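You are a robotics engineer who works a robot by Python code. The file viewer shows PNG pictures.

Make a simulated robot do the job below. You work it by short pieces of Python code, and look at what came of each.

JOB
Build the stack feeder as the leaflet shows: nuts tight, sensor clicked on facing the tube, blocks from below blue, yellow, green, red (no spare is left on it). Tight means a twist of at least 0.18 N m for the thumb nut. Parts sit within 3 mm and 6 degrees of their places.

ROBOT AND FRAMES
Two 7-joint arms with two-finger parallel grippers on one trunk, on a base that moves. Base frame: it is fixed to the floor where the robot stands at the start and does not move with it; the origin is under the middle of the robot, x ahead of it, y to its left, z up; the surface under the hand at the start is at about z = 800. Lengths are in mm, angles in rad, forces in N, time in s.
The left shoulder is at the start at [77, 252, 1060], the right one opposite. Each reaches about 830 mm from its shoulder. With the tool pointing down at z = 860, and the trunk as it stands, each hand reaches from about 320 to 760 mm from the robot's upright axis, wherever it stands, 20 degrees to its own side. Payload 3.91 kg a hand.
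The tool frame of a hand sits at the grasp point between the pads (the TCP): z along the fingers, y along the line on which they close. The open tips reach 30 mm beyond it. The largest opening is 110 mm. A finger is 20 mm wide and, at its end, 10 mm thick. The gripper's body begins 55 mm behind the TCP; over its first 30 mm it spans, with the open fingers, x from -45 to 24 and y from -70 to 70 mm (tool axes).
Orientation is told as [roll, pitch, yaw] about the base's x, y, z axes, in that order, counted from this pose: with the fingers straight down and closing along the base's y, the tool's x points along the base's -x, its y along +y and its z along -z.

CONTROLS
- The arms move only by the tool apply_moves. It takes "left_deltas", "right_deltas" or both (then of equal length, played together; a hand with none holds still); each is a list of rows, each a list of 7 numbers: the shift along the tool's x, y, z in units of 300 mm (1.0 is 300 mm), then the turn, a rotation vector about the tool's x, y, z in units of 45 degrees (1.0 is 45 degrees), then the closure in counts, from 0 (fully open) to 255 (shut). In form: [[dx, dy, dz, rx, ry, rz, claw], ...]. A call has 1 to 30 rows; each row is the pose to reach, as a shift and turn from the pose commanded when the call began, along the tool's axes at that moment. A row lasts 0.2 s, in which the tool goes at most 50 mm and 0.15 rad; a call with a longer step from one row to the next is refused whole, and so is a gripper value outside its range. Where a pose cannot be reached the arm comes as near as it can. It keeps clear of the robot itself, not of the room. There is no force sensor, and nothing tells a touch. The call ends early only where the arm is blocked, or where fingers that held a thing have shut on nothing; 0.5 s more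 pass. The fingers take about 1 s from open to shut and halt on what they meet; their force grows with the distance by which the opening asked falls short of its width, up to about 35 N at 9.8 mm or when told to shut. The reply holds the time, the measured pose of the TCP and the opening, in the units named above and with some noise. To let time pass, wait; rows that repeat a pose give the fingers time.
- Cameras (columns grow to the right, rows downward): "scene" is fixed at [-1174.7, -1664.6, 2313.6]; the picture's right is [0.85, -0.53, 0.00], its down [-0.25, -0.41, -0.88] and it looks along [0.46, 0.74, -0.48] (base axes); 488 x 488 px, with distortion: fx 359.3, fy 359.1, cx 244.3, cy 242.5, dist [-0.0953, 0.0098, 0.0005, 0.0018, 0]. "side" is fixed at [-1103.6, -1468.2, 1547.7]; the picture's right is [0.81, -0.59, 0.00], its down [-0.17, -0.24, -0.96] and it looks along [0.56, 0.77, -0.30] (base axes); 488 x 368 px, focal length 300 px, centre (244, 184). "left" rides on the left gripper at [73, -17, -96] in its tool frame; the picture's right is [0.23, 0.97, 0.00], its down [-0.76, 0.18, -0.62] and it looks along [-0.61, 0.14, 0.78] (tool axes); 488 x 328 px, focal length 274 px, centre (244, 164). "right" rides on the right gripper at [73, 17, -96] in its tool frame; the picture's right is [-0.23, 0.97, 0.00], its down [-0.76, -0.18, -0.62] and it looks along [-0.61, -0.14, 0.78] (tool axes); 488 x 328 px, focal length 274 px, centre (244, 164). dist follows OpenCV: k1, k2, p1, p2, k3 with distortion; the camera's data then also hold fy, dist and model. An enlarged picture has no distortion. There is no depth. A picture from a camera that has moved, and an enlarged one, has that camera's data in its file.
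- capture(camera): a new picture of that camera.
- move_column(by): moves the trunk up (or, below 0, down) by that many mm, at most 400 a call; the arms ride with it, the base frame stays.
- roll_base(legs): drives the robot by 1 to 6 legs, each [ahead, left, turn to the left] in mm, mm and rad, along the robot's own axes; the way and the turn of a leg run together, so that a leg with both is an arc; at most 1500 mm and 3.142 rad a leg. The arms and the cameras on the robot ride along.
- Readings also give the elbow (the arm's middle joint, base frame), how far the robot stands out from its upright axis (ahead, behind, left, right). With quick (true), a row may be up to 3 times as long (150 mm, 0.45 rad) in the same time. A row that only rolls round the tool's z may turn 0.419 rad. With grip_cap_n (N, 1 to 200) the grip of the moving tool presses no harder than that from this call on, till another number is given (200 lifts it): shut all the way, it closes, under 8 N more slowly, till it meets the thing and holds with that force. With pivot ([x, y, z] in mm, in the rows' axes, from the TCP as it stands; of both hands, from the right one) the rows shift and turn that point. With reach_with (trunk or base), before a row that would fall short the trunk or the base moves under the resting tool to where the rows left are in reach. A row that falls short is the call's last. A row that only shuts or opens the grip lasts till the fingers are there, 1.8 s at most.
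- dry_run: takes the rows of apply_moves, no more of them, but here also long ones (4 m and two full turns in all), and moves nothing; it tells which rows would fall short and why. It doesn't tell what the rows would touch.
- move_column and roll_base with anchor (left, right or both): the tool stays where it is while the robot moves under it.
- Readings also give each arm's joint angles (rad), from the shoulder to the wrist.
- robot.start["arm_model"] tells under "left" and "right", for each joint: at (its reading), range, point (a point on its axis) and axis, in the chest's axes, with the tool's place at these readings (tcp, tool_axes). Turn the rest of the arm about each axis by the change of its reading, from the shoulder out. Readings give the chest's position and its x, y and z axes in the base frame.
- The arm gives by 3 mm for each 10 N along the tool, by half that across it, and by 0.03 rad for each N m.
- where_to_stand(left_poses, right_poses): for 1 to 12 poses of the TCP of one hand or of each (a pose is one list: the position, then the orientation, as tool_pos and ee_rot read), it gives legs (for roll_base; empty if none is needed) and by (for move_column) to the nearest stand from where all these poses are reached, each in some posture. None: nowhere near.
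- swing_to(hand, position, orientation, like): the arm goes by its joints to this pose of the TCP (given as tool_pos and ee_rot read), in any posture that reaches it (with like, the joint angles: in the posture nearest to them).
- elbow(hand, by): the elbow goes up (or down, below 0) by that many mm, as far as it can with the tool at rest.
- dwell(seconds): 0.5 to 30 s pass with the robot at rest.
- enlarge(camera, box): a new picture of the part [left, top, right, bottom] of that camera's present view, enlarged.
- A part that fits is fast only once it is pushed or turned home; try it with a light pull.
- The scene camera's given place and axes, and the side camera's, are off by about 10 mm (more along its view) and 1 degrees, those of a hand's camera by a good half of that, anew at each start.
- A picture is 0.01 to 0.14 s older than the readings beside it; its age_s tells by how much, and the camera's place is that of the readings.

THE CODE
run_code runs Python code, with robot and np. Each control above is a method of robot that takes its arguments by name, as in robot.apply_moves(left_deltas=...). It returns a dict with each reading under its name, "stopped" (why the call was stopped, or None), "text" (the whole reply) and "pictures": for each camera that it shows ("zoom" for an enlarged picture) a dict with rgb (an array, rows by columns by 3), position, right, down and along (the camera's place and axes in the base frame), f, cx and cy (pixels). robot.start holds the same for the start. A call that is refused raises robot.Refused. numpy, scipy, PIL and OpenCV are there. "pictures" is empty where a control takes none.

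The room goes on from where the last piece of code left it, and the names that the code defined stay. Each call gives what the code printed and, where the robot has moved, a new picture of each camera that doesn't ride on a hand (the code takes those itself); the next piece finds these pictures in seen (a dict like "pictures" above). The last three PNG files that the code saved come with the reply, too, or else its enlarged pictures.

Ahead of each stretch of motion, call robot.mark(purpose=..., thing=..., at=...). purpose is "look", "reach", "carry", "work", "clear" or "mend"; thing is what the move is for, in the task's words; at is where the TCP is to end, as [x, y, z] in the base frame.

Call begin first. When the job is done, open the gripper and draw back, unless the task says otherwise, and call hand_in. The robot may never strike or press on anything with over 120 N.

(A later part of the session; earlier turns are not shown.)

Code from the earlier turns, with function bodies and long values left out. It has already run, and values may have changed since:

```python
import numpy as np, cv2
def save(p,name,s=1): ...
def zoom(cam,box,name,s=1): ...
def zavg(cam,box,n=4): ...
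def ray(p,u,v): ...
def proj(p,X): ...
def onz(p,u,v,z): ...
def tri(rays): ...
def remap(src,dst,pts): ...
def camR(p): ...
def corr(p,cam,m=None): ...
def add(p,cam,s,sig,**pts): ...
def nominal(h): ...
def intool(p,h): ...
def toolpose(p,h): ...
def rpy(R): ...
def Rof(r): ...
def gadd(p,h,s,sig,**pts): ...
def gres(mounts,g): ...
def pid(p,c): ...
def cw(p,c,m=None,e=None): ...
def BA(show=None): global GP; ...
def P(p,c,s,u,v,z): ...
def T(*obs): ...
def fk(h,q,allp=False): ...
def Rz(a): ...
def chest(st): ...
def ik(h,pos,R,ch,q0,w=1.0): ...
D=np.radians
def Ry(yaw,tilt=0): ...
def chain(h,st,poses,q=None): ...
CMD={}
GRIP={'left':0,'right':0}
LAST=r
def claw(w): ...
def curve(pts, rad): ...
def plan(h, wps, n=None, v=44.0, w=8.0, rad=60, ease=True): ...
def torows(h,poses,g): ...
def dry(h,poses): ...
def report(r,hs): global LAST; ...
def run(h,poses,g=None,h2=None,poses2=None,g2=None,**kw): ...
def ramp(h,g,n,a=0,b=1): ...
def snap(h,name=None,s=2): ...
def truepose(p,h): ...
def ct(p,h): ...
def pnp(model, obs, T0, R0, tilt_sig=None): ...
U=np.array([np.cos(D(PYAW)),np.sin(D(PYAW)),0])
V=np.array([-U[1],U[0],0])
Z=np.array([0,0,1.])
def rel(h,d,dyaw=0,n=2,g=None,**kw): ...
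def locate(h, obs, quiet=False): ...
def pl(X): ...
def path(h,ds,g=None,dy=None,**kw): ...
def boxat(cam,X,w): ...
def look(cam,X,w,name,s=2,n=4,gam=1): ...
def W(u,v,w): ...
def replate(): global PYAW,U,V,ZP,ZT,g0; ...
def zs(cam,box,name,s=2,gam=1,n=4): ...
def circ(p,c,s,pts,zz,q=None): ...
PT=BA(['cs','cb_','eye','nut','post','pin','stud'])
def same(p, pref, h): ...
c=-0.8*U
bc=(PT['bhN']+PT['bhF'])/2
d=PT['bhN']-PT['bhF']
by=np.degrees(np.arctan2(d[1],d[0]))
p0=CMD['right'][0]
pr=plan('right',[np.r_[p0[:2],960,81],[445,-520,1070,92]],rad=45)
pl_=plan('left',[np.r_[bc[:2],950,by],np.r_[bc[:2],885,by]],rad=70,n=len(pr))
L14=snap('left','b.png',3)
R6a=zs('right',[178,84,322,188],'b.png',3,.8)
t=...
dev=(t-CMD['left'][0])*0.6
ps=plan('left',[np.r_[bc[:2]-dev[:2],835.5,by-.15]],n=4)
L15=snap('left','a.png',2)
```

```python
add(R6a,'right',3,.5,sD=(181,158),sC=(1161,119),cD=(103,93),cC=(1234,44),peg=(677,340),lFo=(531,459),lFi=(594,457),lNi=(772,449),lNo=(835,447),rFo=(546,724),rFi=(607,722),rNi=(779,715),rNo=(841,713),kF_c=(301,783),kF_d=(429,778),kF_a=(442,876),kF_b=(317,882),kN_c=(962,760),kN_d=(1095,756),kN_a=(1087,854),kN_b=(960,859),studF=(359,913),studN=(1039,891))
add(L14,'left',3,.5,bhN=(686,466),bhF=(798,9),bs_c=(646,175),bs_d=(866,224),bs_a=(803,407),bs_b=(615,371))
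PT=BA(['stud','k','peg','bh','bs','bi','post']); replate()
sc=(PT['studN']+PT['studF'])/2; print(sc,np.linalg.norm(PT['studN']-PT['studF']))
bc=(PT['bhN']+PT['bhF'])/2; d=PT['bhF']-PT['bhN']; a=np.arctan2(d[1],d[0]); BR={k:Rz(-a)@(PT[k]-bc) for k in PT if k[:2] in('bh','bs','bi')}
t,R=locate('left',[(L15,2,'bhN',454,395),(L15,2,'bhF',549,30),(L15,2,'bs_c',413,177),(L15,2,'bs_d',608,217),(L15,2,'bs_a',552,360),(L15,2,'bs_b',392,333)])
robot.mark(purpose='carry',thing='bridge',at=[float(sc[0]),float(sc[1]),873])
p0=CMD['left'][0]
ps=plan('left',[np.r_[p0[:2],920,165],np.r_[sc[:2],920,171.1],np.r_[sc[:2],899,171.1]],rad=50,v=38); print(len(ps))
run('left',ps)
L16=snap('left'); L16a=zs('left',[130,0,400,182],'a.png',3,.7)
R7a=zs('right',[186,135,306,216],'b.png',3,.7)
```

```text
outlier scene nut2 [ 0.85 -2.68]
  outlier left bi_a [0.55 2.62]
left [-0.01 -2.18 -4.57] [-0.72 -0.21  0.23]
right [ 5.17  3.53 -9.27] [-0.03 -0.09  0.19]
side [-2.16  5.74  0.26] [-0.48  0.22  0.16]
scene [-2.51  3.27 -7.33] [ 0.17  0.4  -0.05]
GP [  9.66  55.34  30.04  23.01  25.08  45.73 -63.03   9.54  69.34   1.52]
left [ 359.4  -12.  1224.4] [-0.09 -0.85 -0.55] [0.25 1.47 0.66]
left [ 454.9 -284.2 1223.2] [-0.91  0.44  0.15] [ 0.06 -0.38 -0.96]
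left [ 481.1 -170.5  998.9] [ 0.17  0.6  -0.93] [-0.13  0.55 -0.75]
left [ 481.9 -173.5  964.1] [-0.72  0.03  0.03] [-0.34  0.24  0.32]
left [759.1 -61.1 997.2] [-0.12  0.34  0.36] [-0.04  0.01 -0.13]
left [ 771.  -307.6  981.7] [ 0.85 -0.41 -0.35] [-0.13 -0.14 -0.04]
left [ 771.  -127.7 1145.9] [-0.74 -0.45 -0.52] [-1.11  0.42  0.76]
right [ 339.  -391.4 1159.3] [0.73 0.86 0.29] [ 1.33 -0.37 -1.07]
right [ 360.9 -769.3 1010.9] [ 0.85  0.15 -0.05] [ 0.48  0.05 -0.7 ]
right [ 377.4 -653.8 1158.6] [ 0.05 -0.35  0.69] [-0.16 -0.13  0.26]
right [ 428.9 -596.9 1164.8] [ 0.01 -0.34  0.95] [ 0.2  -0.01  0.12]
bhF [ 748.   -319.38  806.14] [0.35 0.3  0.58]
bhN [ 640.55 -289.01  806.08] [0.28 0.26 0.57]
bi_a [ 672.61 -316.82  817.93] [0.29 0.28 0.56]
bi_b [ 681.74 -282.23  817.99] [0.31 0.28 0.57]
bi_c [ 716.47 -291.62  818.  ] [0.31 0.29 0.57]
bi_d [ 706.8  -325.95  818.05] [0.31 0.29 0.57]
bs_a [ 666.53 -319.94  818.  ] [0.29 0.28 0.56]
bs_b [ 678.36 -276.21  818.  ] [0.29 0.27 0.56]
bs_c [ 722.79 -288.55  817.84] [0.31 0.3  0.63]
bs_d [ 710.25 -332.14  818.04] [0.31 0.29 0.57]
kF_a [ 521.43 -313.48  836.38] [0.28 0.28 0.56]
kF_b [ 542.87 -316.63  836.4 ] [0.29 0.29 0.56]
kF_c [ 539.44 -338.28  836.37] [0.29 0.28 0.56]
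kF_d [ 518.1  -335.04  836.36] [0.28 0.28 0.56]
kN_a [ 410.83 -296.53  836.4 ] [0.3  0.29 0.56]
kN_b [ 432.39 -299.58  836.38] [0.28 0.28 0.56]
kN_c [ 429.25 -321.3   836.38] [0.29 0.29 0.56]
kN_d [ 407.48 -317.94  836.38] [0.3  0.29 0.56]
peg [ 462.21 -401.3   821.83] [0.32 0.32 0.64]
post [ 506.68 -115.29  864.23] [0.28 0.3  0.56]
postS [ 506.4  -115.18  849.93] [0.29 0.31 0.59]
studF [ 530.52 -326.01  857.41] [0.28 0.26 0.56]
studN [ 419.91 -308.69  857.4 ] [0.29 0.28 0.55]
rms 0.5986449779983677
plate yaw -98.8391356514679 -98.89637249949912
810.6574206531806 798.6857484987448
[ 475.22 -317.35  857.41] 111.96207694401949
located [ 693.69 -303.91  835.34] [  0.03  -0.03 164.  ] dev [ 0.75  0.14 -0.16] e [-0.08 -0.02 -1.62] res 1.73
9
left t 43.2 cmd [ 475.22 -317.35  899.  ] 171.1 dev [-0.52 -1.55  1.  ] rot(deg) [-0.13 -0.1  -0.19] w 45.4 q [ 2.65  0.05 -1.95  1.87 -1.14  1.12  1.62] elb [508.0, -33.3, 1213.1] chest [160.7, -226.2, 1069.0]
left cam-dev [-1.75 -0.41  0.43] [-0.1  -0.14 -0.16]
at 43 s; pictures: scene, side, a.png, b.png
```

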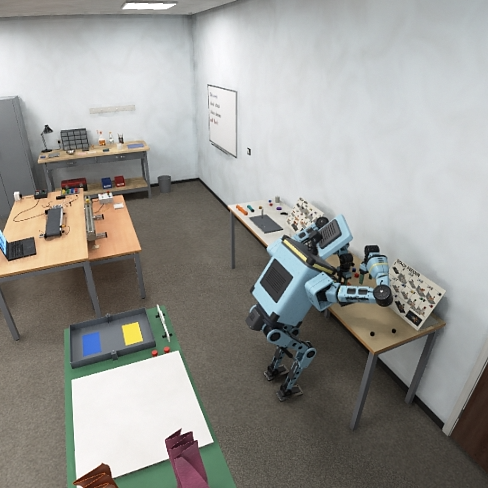

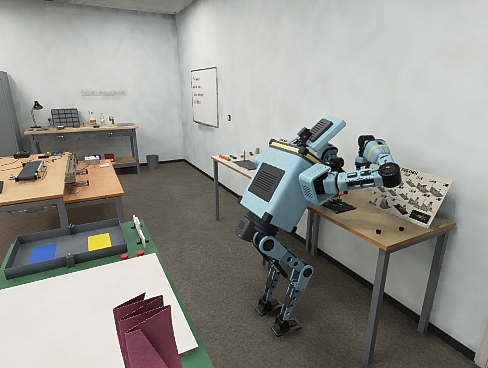

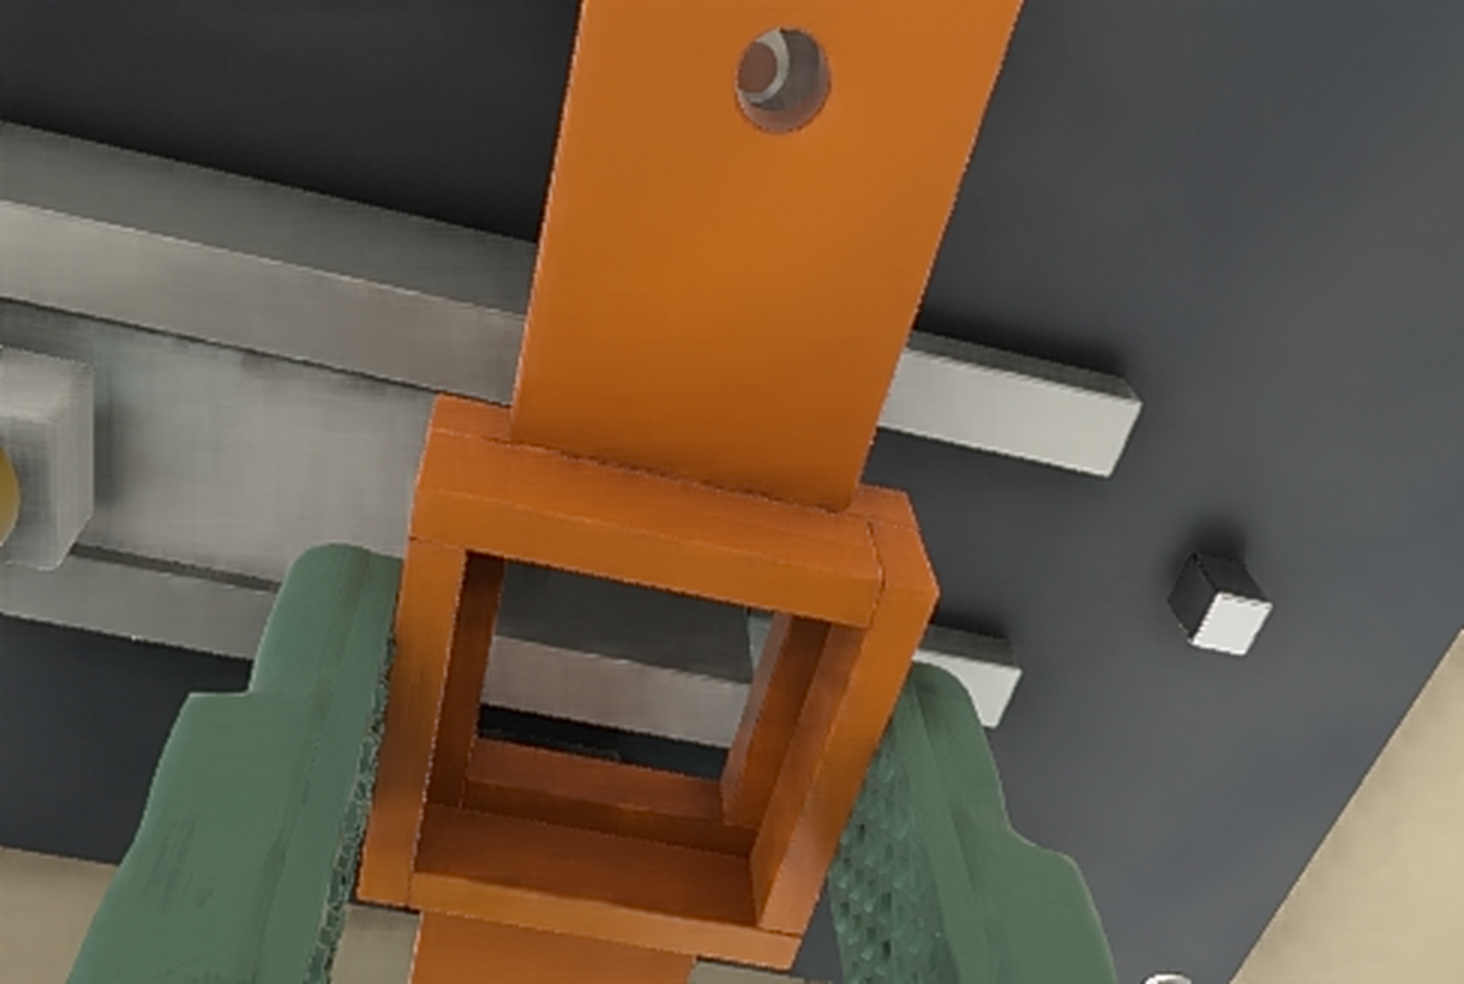

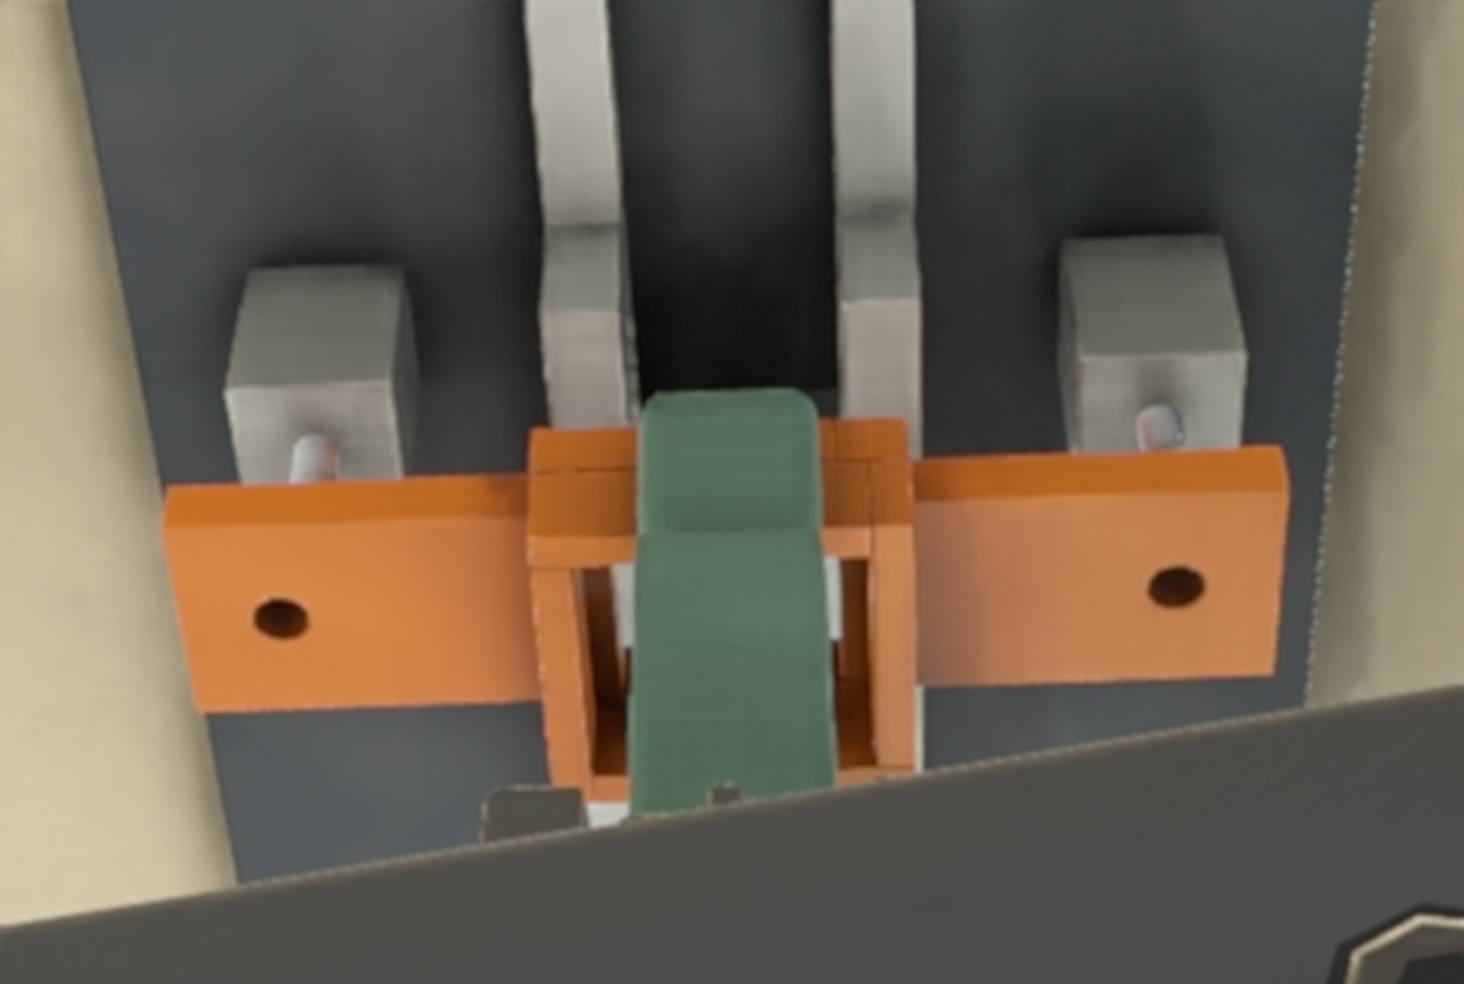

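```python
def loc(h,p,s,**pts): return locate(h,[(p,s,k,*uv) for k,uv in pts.items()])
loc('left',L16a,3,studF=(752,67),lFo=(1144,402),lFi=(1111,477),lNi=(1023,670),lNo=(997,728),peg=(1231,624))
loc('right',R7a,3,kF_c=(225,389),kF_d=(389,383),kN_c=(1078,356),kN_d=(1248,351),rFo=(540,311),rFi=(619,309),rNi=(840,301),rNo=(920,298))
ql,qr,ql2=cw(L16a,'left'),cw(R7a,'right'),cw(L16,'left')
ob=[(ql,3,'bhF',783,80),(ql,3,'bs_d',940,592),(ql,3,'bs_a',792,969),(ql,3,'bs_b',357,899),(ql,3,'bi_c',466,549),(ql,3,'bi_d',866,628),(ql2,2,'bhN',454,395),(qr,3,'bhF',281,618),(qr,3,'bhN',1176,586),(qr,3,'bs_d',527,538),(qr,3,'bs_a',914,524)]
Tb,Rb=pnp(BR,ob,sc+12*Z,Rz(D(-8.9)),.01)
for k,m in (('bhN','studN'),('bhF','studF')): print(k,pl(Tb+Rb@BR[k])-pl(PT[m]))
```

```text
located [ 475.9  -318.6   899.38] [  0.08   0.15 170.9 ] dev [ 0.68 -1.26  0.38] e [ 2.43 -0.85 -0.05] res 1.15
located [ 443.42 -522.28 1068.87] [-0.02 -0.16 91.97] dev [-1.58 -2.28 -1.13] e [ 0.01  0.32 -0.13] res 1.12
pnp [ 476.51 -318.84  870.19] [-0.09 -0.13 -8.82] res 1.19 sd [0.06 0.07 0.1 ]
bhN [ 1.36  1.66 12.63]
bhF [ 1.2   1.36 12.94]
at 43 s; pictures: none, as the robot has not moved
```

```python
c=-1.0*U-1.3*V
path('left',[c-z_*Z for z_ in (1,3,6,9.5)])
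L17a=zs('left',[130,0,400,182],'a.png',2,.7); snap('left')
R8a=zs('right',[186,135,306,216],'b.png',2,.7)
```

```text
left t 44.1 cmd [ 474.08 -316.16  889.5 ] 171.1 dev [1.02 0.96 4.9 ] rot(deg) [-0.24 -0.08 -0.19] w 45.4 q [ 2.64  0.05 -1.96  1.88 -1.16  1.11  1.63] elb [507.9, -35.5, 1206.7] chest [160.8, -225.7, 1069.5]
left cam-dev [0.78 0.6  6.13] [-0.2  -0.15 -0.28]
at 44 s; pictures: scene, side, a.png, b.png
```

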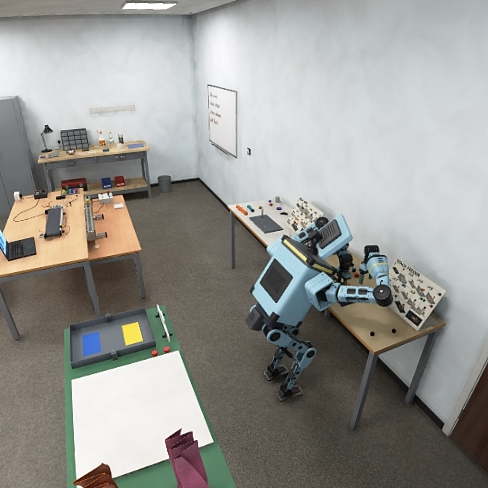

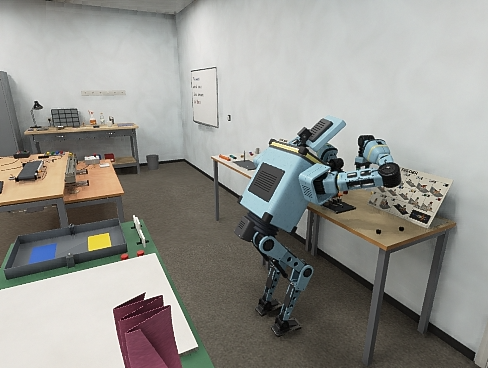

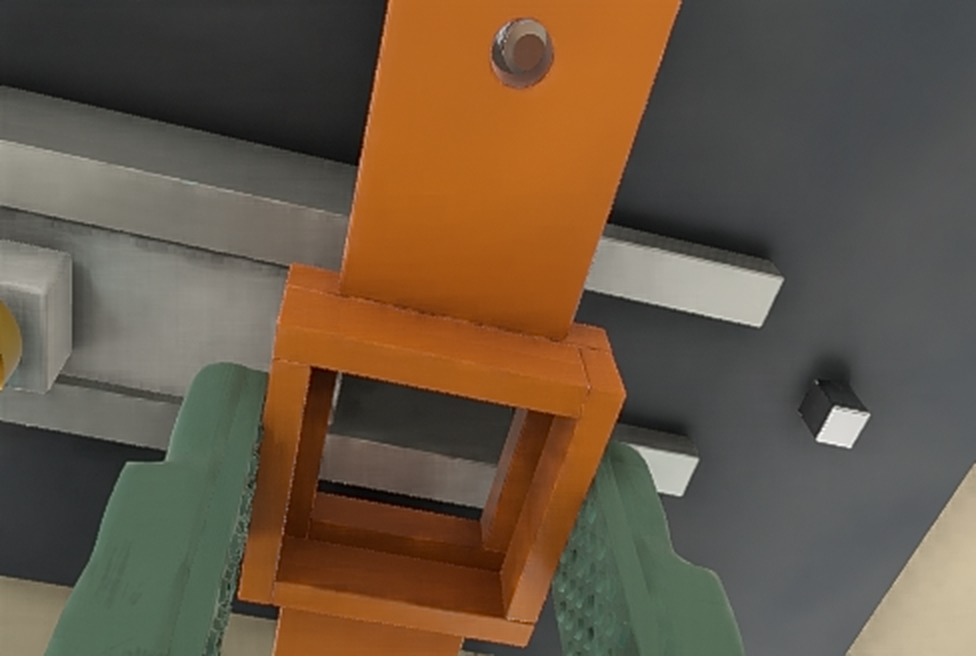

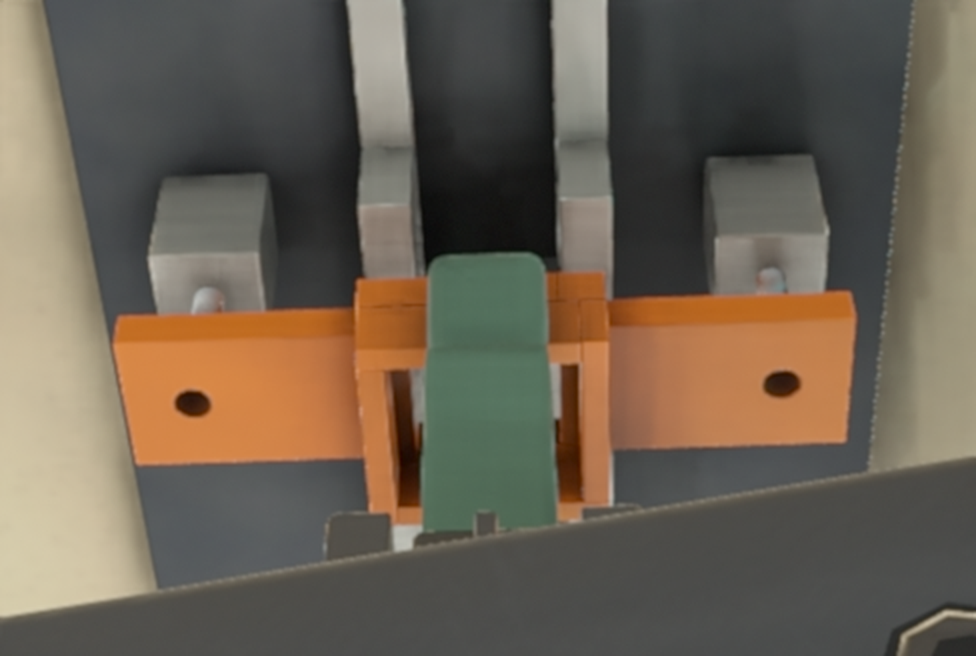

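```python
loc('left',L17a,2,studF=(529,52),lFo=(785,280),lFi=(763,328),lNi=(700,457),lNo=(683,497),peg=(843,427))
loc('right',R8a,2,kF_c=(149,259),kF_d=(258,255),kN_c=(717,237),kN_d=(830,234),rFo=(359,207),rFi=(411,205),rNi=(559,200),rNo=(612,198))
ql,qr=cw(L17a,'left'),cw(R8a,'right')
ob=[(ql,2,'bhF',522,53),(ql,2,'bs_d',626,395),(ql,2,'bs_a',528,646),(ql,2,'bs_b',238,599),(ql,2,'bi_c',310,366),(ql,2,'bi_d',577,419),(qr,2,'bhF',192,403),(qr,2,'bhN',782,383),(qr,2,'bs_d',354,350),(qr,2,'bs_a',609,342)]
Tb,Rb=pnp(BR,ob,sc+12*Z,Rz(D(-8.9)),.01)
for k,m in (('bhN','studN'),('bhF','studF')): print(k,pl(Tb+Rb@BR[k])-pl(PT[m]))
q=zs('left',[250,0,300,34],'a.png',2,.7)
```

```text
located [ 475.93 -315.44  895.15] [  0.16   0.18 170.84] dev [1.84 0.72 5.65] e [ 1.06  0.12 -0.47] res 2.21
located [ 443.04 -521.99 1068.62] [-0.07 -0.17 91.98] dev [-1.96 -1.99 -1.38] e [ 1.64 -0.58  0.06] res 1.04
pnp [ 476.29 -315.84  865.3 ] [-0.14 -0.11 -8.85] res 1.88 sd [0.07 0.07 0.1 ]
bhN [-1.61  0.98  7.76]
bhF [-1.7   0.68  8.03]
at 44 s; pictures: a.png
```

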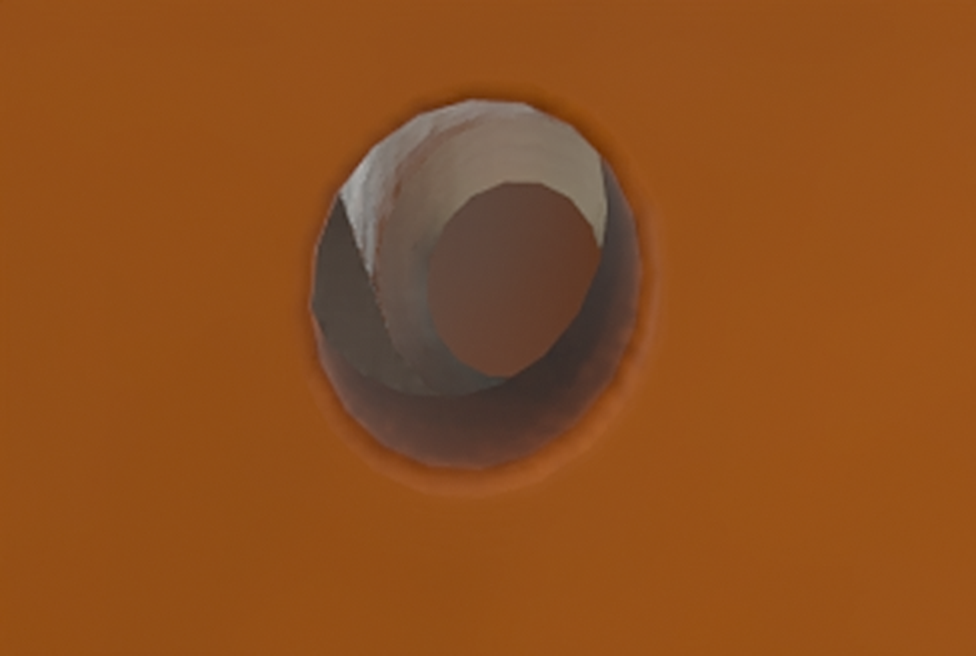

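```python
robot.mark(purpose='mend',thing='bridge',at=[474.4,-317.2,896])
run('left',[[474.2,-316.6,894,171.2],[474.3,-317.2,896,171.2],[474.3,-317.2,896,171.2],[474.3,-317.2,895.8,171.2]])
L18a=zs('left',[130,0,400,182],'a.png',2,.7); snap('left')
R9a=zs('right',[186,135,306,216],'b.png',2,.7)
q=zs('left',[250,0,300,34],'c.png',1,.7)
```

```text
left t 45.0 cmd [ 474.3 -317.2  895.8] 171.2 dev [ 0.2 -1.3 -0.4] rot(deg) [-0.12 -0.04  0.23] w 45.4 q [ 2.64  0.05 -1.95  1.88 -1.15  1.12  1.64] elb [504.5, -38.8, 1210.5] chest [161.0, -225.5, 1069.7]
left cam-dev [-1.36 -1.04  1.51] [-0.06 -0.15  0.24]
at 45 s; pictures: scene, side, a.png, b.png, c.png
```

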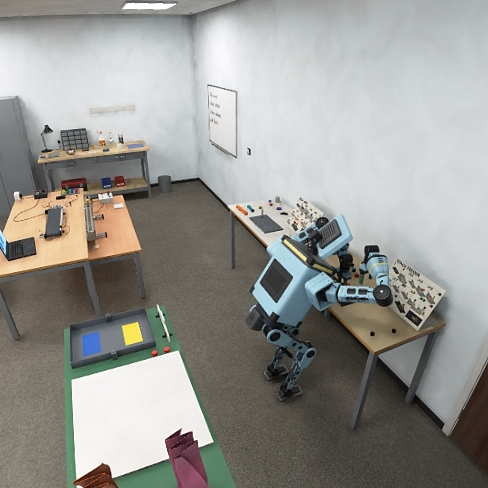

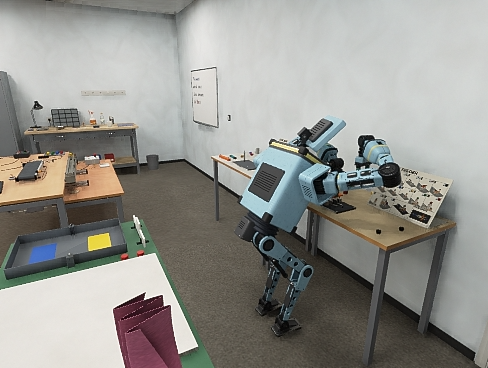

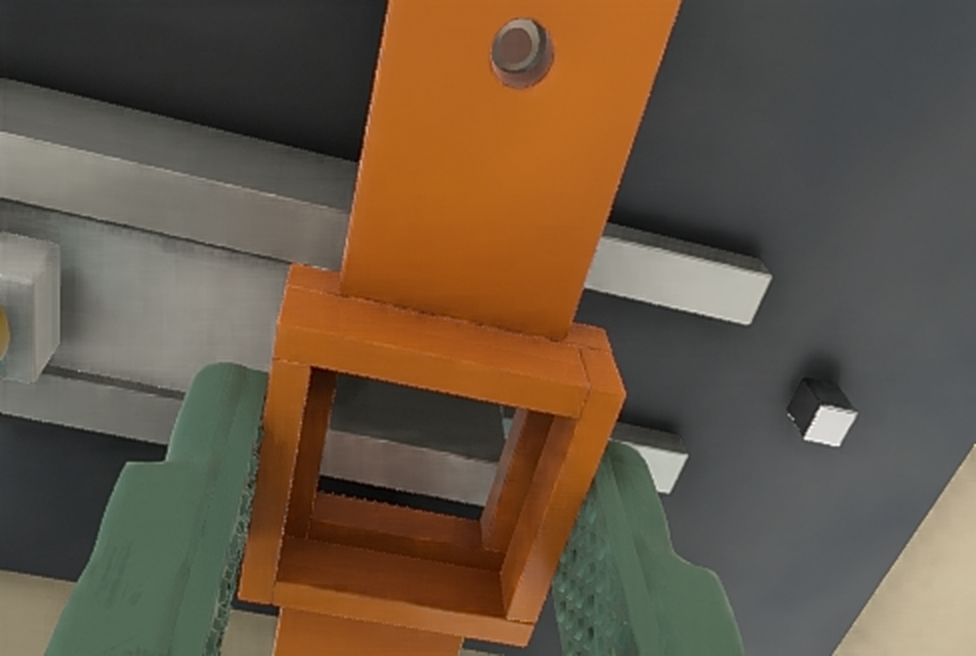

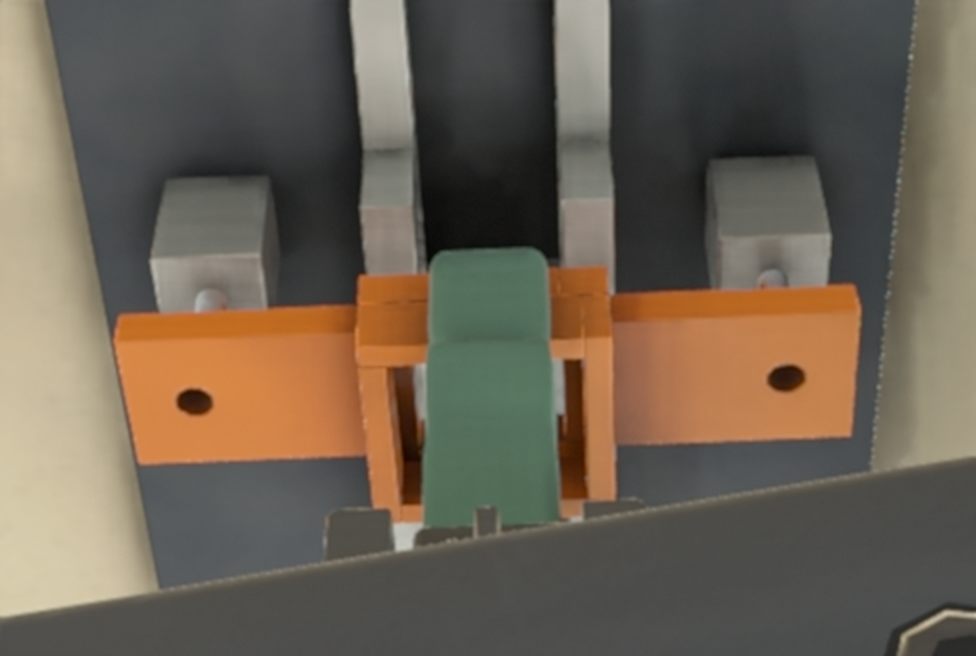

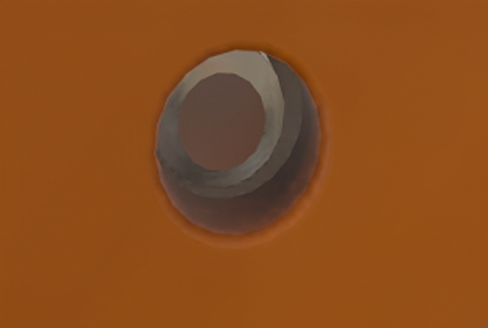

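```python
loc('left',L18a,2,studF=(516,46),lFo=(774,278),lFi=(751,326),lNi=(690,455),lNo=(672,495),peg=(831,426))
loc('right',R9a,2,kF_c=(151,260),kF_d=(260,256),kN_c=(720,238),kN_d=(833,235),rFo=(361,209),rFi=(413,207),rNi=(561,201),rNo=(614,199))
ql,qr=cw(L18a,'left'),cw(R9a,'right')
ob=[(ql,2,'bhF',522,53),(ql,2,'bs_d',626,395),(ql,2,'bs_a',528,646),(ql,2,'bs_b',238,599),(ql,2,'bi_c',310,366),(ql,2,'bi_d',577,419),(qr,2,'bhF',195,401),(qr,2,'bhN',786,377),(qr,2,'bs_d',356,346),(qr,2,'bs_a',612,337)]
Tb,Rb=pnp(BR,ob,sc+12*Z,Rz(D(-8.9)),.01)
e=[pl(Tb+Rb@BR[k])-pl(PT[m]) for k,m in (('bhN','studN'),('bhF','studF'))]; print(e)
```

```text
located [ 475.36 -317.62  896.08] [ -0.     0.17 171.42] dev [ 1.06 -0.42  0.28] e [ 2.43  0.63 -1.22] res 1.84
located [ 443.77 -522.21 1068.76] [ 0.05 -0.14 91.94] dev [-1.23 -2.21 -1.24] e [ 1.28 -0.57 -0.65] res 0.85
pnp [ 475.73 -317.93  866.24] [-0.03  0.03 -8.31] res 1.86 sd [0.07 0.07 0.1 ]
[array([1.07, 0.75, 8.83]), array([-0.08,  0.44,  8.83])]
at 45 s; pictures: none, as the robot has not moved
```

```python
robot.mark(purpose='carry',thing='bridge',at=[float(sc[0]),float(sc[1]),873])
path('left',[-0.1*V-z_*Z for z_ in (1.5,3.5,6)],dy=-0.08)
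snap('left')
if LAST['left_tool_pos'][2]-CMD['left'][0][2]<2.2:
    path('left',[-z_*Z for z_ in (4,9,13.5,16.3)])
L19a=zs('left',[130,0,400,182],'a.png',2,.7); snap('left')
R10a=zs('right',[186,135,306,216],'b.png',2,.7)
```

```text
left t 45.9 cmd [ 474.2  -317.18  889.8 ] 171.12 dev [0.5  0.58 0.8 ] rot(deg) [-0.24 -0.02  0.25] w 45.4 q [ 2.63  0.05 -1.96  1.89 -1.16  1.1   1.64] elb [513.6, -36.1, 1205.6] chest [160.9, -225.7, 1069.7]
left cam-dev [-1.2  -0.13  0.61] [-0.19 -0.08  0.13]
left t 47.1 cmd [ 474.2  -317.18  873.5 ] 171.12 dev [-0.1  -2.22  0.6 ] rot(deg) [ 0.04 -0.12  0.08] w 45.4 q [ 2.61  0.03 -1.99  1.88 -1.19  1.08  1.66] elb [512.0, -45.3, 1196.4] chest [161.0, -225.3, 1069.7]
left cam-dev [-0.2  -0.8   1.23] [ 0.05 -0.2   0.11]
at 47 s; pictures: scene, side, a.png, b.png
```

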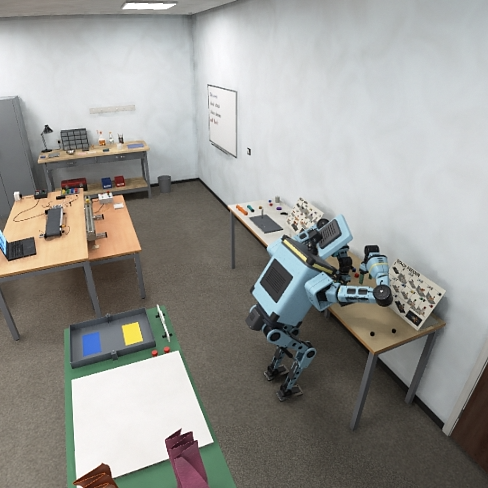

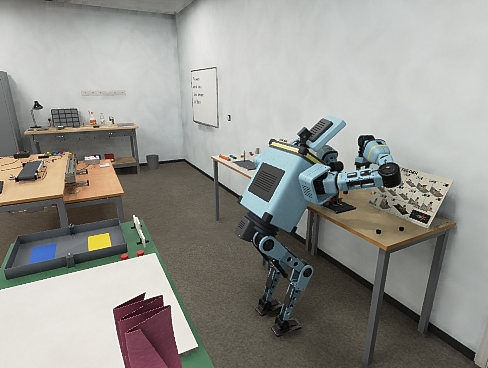

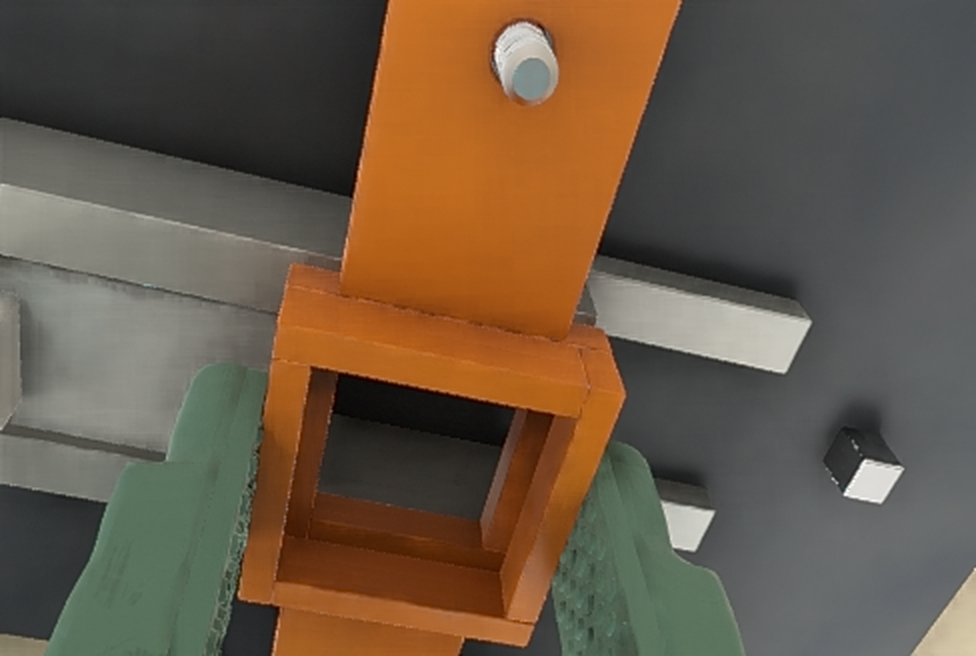

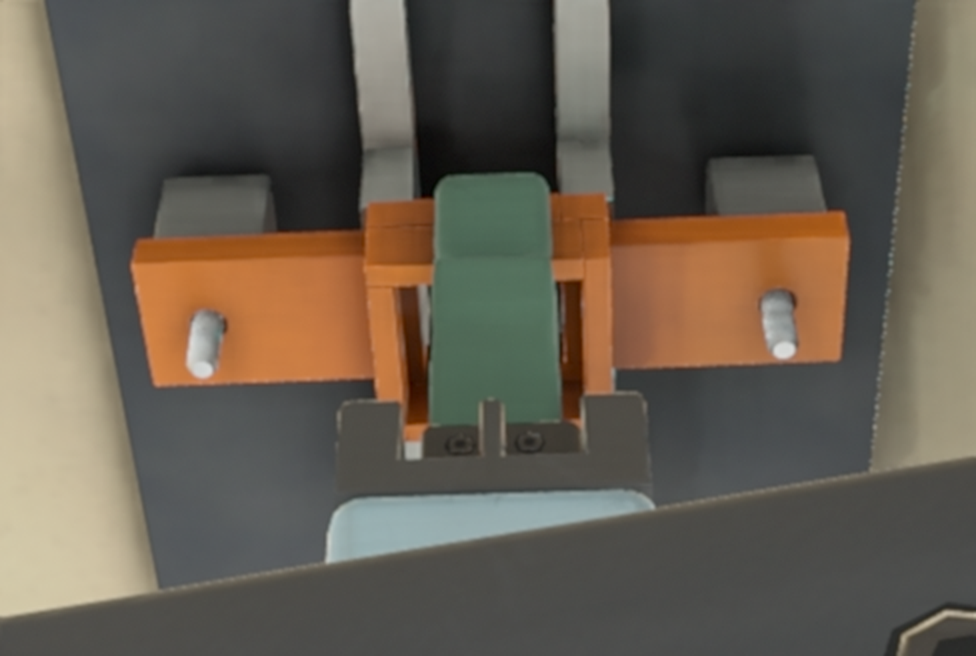

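```python
robot.mark(purpose='clear',thing='bridge',at=[540,-70,1080])
path('left',[0*Z],claw(58))
n1=PT['nut1']; p0=CMD['left'][0]
robot.mark(purpose='reach',thing='thumb nut',at=[float(n1[0]),float(n1[1]),837])
pl_=plan('left',[np.r_[p0[:2],950,171.1],[540,-70,1080,245]],rad=45)
pr=plan('right',[np.r_[n1[:2],950,130],np.r_[n1[:2],880,130]],rad=70,n=len(pl_))
print(robot.dry_run(left_deltas=torows('left',pl_,GRIP['left']),right_deltas=torows('right',pr,GRIP['right']))['text'])
run('right',pr,ramp('right',claw(46),len(pr),.2,.7),'left',pl_,ramp('left',claw(90),len(pl_),.25,.7))
R11=snap('right'); R11a=zs('right',[160,55,330,169],'a.png',2,.5); L20=snap('left','b.png',2)
L20a=look('left',sc-15*Z,130,'c.png',3,4,.7)
```

```text
left t 47.7 cmd [ 474.2  -317.18  873.5 ] 171.12 dev [-0.2  -2.42  0.6 ] rot(deg) [ 0.04 -0.12  0.08] w 58.5 q [ 2.61  0.03 -1.99  1.88 -1.19  1.08  1.66] elb [512.1, -46.0, 1196.5] chest [160.9, -225.5, 1069.7]
every row is in reach
right t 50.6 cmd [ 335.49 -724.48  880.  ] 130.0 dev [-1.29  0.78  1.3 ] rot(deg) [-0.15  0.18 -0.11] w 45.0 q [ 2.16  1.82 -1.54  2.31  1.6  -1.62 -1.93] elb [37.9, -796.3, 1056.7] chest [160.1, -225.6, 1067.9]
left t 50.6 cmd [ 540.  -70. 1080.] 245.0 dev [-1.7  0.9  2.3] rot(deg) [ 0.21 -0.1   0.24] w 90.7 q [ 2.75  0.84 -1.62  2.   -1.03  1.77  2.49] elb [447.8, 215.5, 1194.6] chest [160.1, -225.6, 1067.9]
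right cam-dev [-2.04  2.37  0.71] [-0.17  0.19 -0.23]
left cam-dev [0.38 0.44 0.61] [ 0.22 -0.03  0.29]
at 51 s; pictures: scene, side, a.png, b.png, c.png
```

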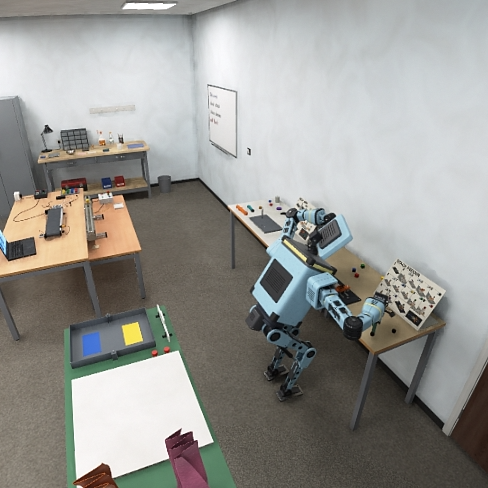

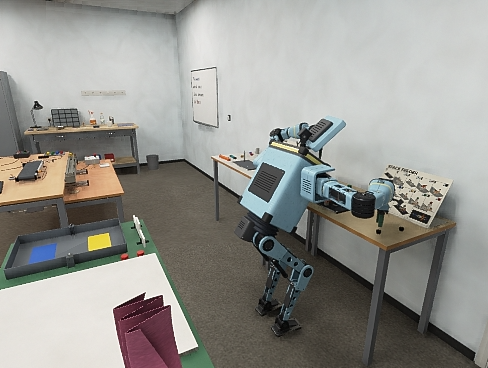

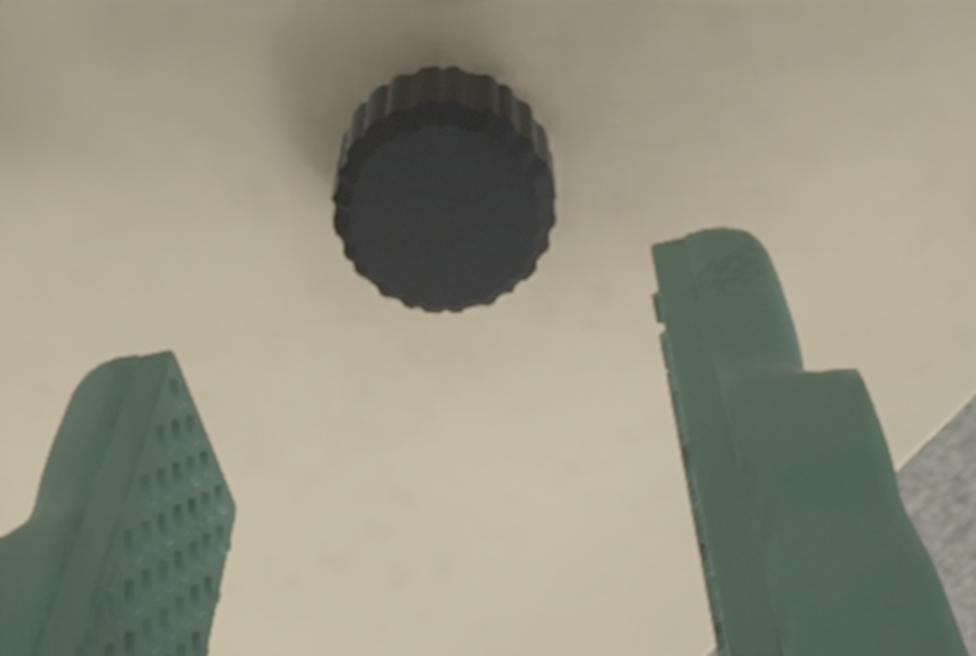

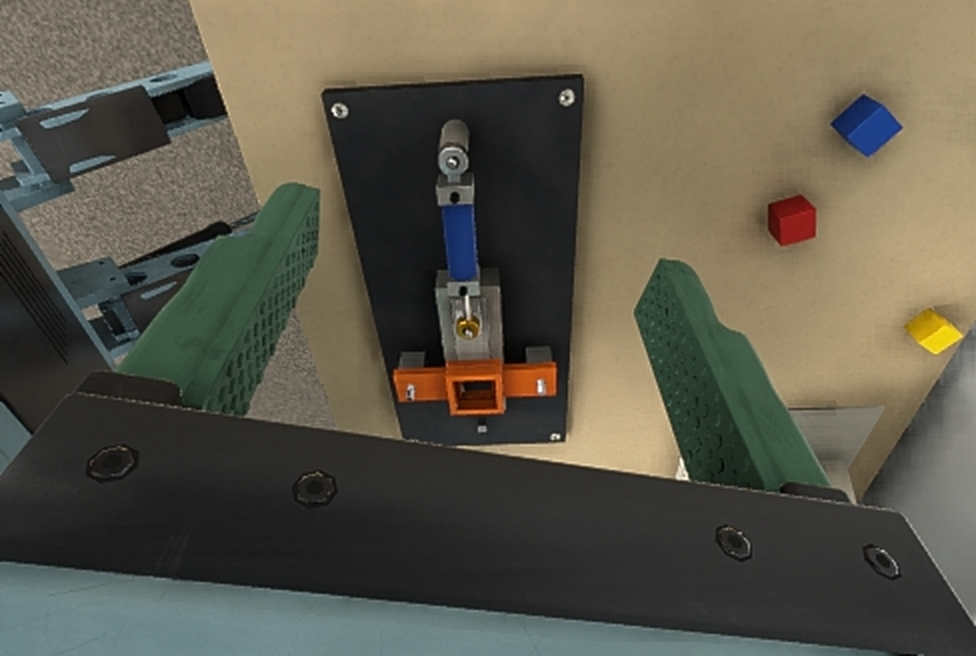

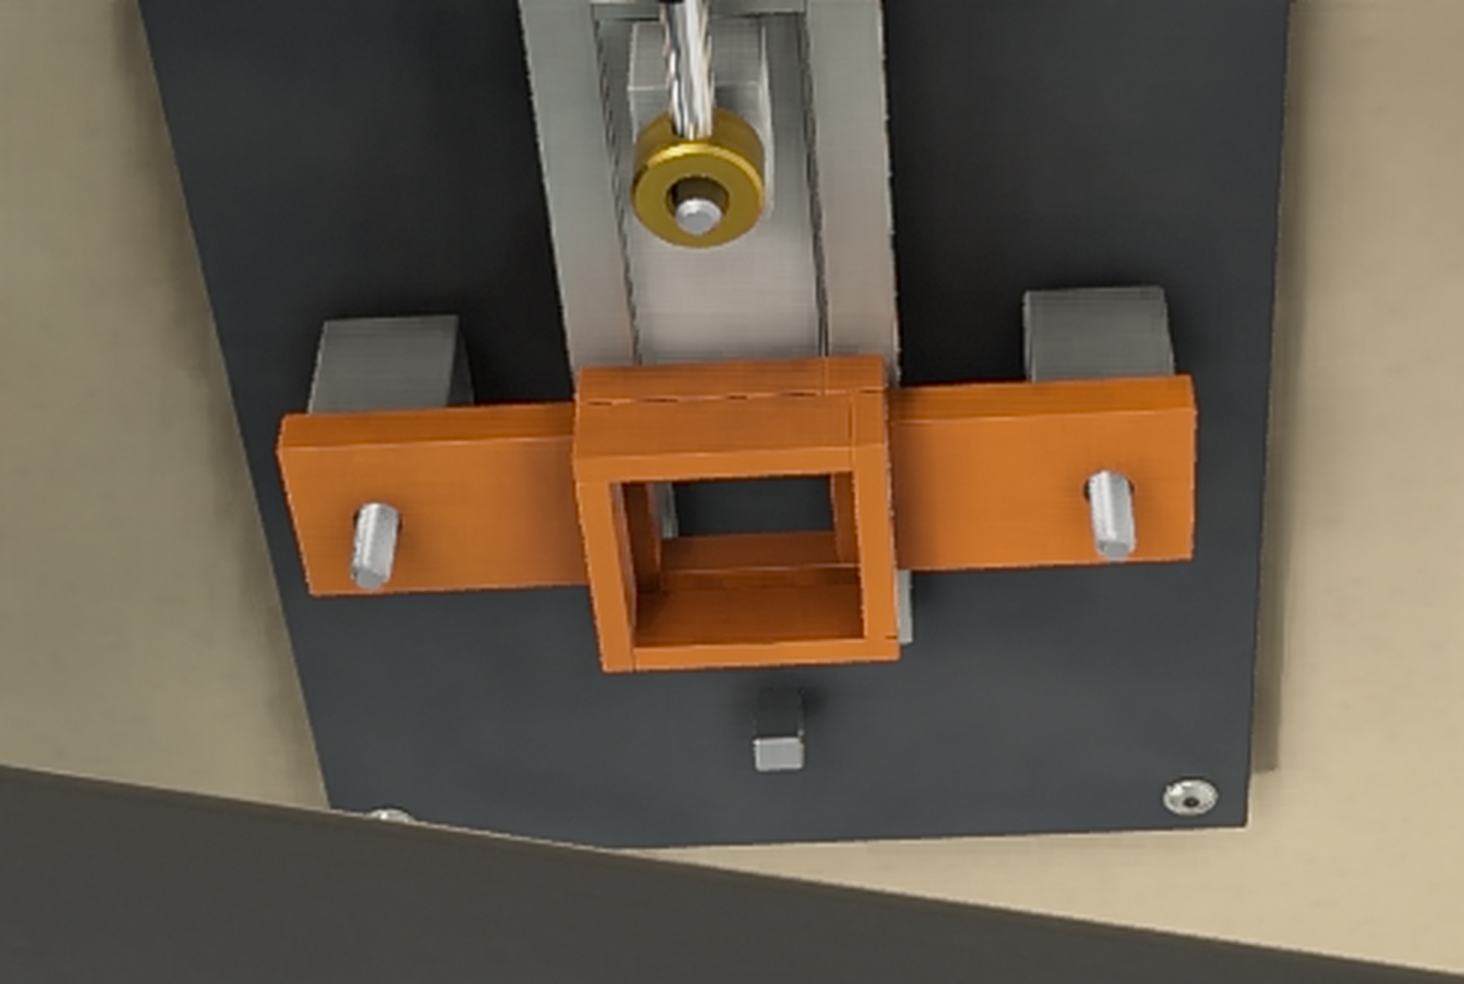

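```python
locate('left',[(L20a,3,'studN',369,577),(L20a,3,'studF',1116,546),(L20a,3,'peg',779,755),(L20a,3,'sD',1191,800),(L20a,3,'giN',593,20),(L20a,3,'giF',806,11),(L20,2,'sA',339,111),(L20,2,'sB',567,98),(L20,2,'post',453,163)])
for k,uv in dict(B_a=(574,460),B_b=(889,448),B_c=(899,659),B_d=(603,672),Bi_a=(610,483),Bi_b=(855,471),Bi_c=(865,637),Bi_d=(635,648)).items(): PT[k]=P(L20a,'left',3,*uv,855.7); print(k,pl(PT[k])-pl(sc))
for k,uv in dict(Bf_a=(277,450),Bf_b=(1196,408),Bf_c=(1192,559),Bf_d=(310,596)).items(): PT[k]=P(L20a,'left',3,*uv,843.8); print(k,pl(PT[k])-pl(sc))
nn=circ(R11a,'right',2,[(350,205),(355,180),(372,152),(400,131),(435,124),(470,129),(503,147),(528,175),(540,212),(535,250),(512,282),(478,302),(440,307),(400,298),(368,272),(352,238)],818.0)
t,R=toolpose(R11a,'right'); print(nn,t,R.T@(nn-t))
q=ct(R11a,'right'); print([onz(q,u/2,v/2,30.04) for u,v in((172,349),(236,510),(652,246))])
```

```text
located [ 539.19  -69.68 1080.74] [  -0.08    0.22 -114.78] dev [-0.81  0.32  0.74] e [-1.19 -0.12  0.13] res 1.54
B_a [-20.89 -22.92  -1.71]
B_b [-20.84  22.99  -1.71]
B_c [24.33 22.78 -1.71]
B_d [ 24.83 -23.14  -1.71]
Bi_a [-15.94 -18.13  -1.71]
Bi_b [-16.46  17.85  -1.71]
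Bi_c [19.08 17.75 -1.71]
Bi_d [ 19.66 -17.69  -1.71]
Bf_a [-13.89 -69.28 -13.61]
Bf_b [-15.12  68.69 -13.61]
Bf_c [ 17.07  68.83 -13.61]
Bf_d [ 17.95 -69.3  -13.61]
circle [ 333.79 -724.96   10.94] res 0.32
[ 333.79 -724.96  818.  ] [ 333.45 -722.11  880.71] [ 2.39  1.29 62.72]
[array([  9.65, -23.34,  30.04]), array([ -9.63, -23.44,  30.04]), array([ 9.51, 23.52, 30.04])]
at 51 s; pictures: none, as the robot has not moved
```

```python
loc('right',R10a,2,studF=(202,368),studN=(784,350))
for k,a,b in (('B_c',(899,659),(363,267)),('B_d',(603,672),(611,258)),('Bf_c',(1192,559),(131,263)),('Bf_b',(1196,408),(155,387)),('Bf_d',(310,596),(849,235)),('Bf_a',(277,450),(840,361))):
    X,e=T((L20a,'left',3,*a),(R10a,'right',2,*b)); print(k,pl(X)-pl(sc),X[2],e)
tg=0.5*PT['nut1'][:2]+0.5*(nn[:2]+np.array([0.4,-0.8]))+np.array([0.6,-0.5]); print(tg)
ps=plan('right',[np.r_[tg,837.2,130]],n=4)
run('right',np.r_[ps,ps[-1:]],[claw(40)]*len(ps)+[255],grip_cap_n=25)
R12=snap('right'); R12a=zs('right',[160,70,330,184],'a.png',2,.5)
```

```text
located [ 443.63 -522.16 1069.32] [ 0.04 -0.14 91.99] dev [108.14 202.32 189.32] e [ 1.07 -0.8  -0.08] res 0.88
B_c [23.3  22.92 -0.76] 856.6455983993167 [0.12 0.12]
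B_d [ 23.56 -22.97  -0.56] 856.8510985627037 [0.02 0.02]
Bf_c [ 16.32  68.75 -12.89] 844.5140555802035 [0. 0.]
Bf_b [-15.98  68.49 -12.72] 844.684088677593 [0.1 0.1]
Bf_d [ 17.09 -69.   -12.8 ] 844.6093928556967 [0.06 0.06]
Bf_a [-14.93 -69.03 -12.5 ] 844.9085091173145 [0.08 0.08]
[ 335.44 -725.62]
right t 53.4 cmd [ 335.44 -725.62  837.2 ] 130.0 dev [ 0.36  2.22 -0.7 ] rot(deg) [-0.15  0.18 -0.11] w 24.6 q [ 2.14  1.82 -1.68  2.3   1.49 -1.49 -1.94] elb [36.0, -795.8, 1053.8] chest [161.1, -226.2, 1069.2]
right cam-dev [-1.4   0.78 -0.64] [-0.09  0.12 -0.11]
at 53 s; pictures: scene, side, a.png
```

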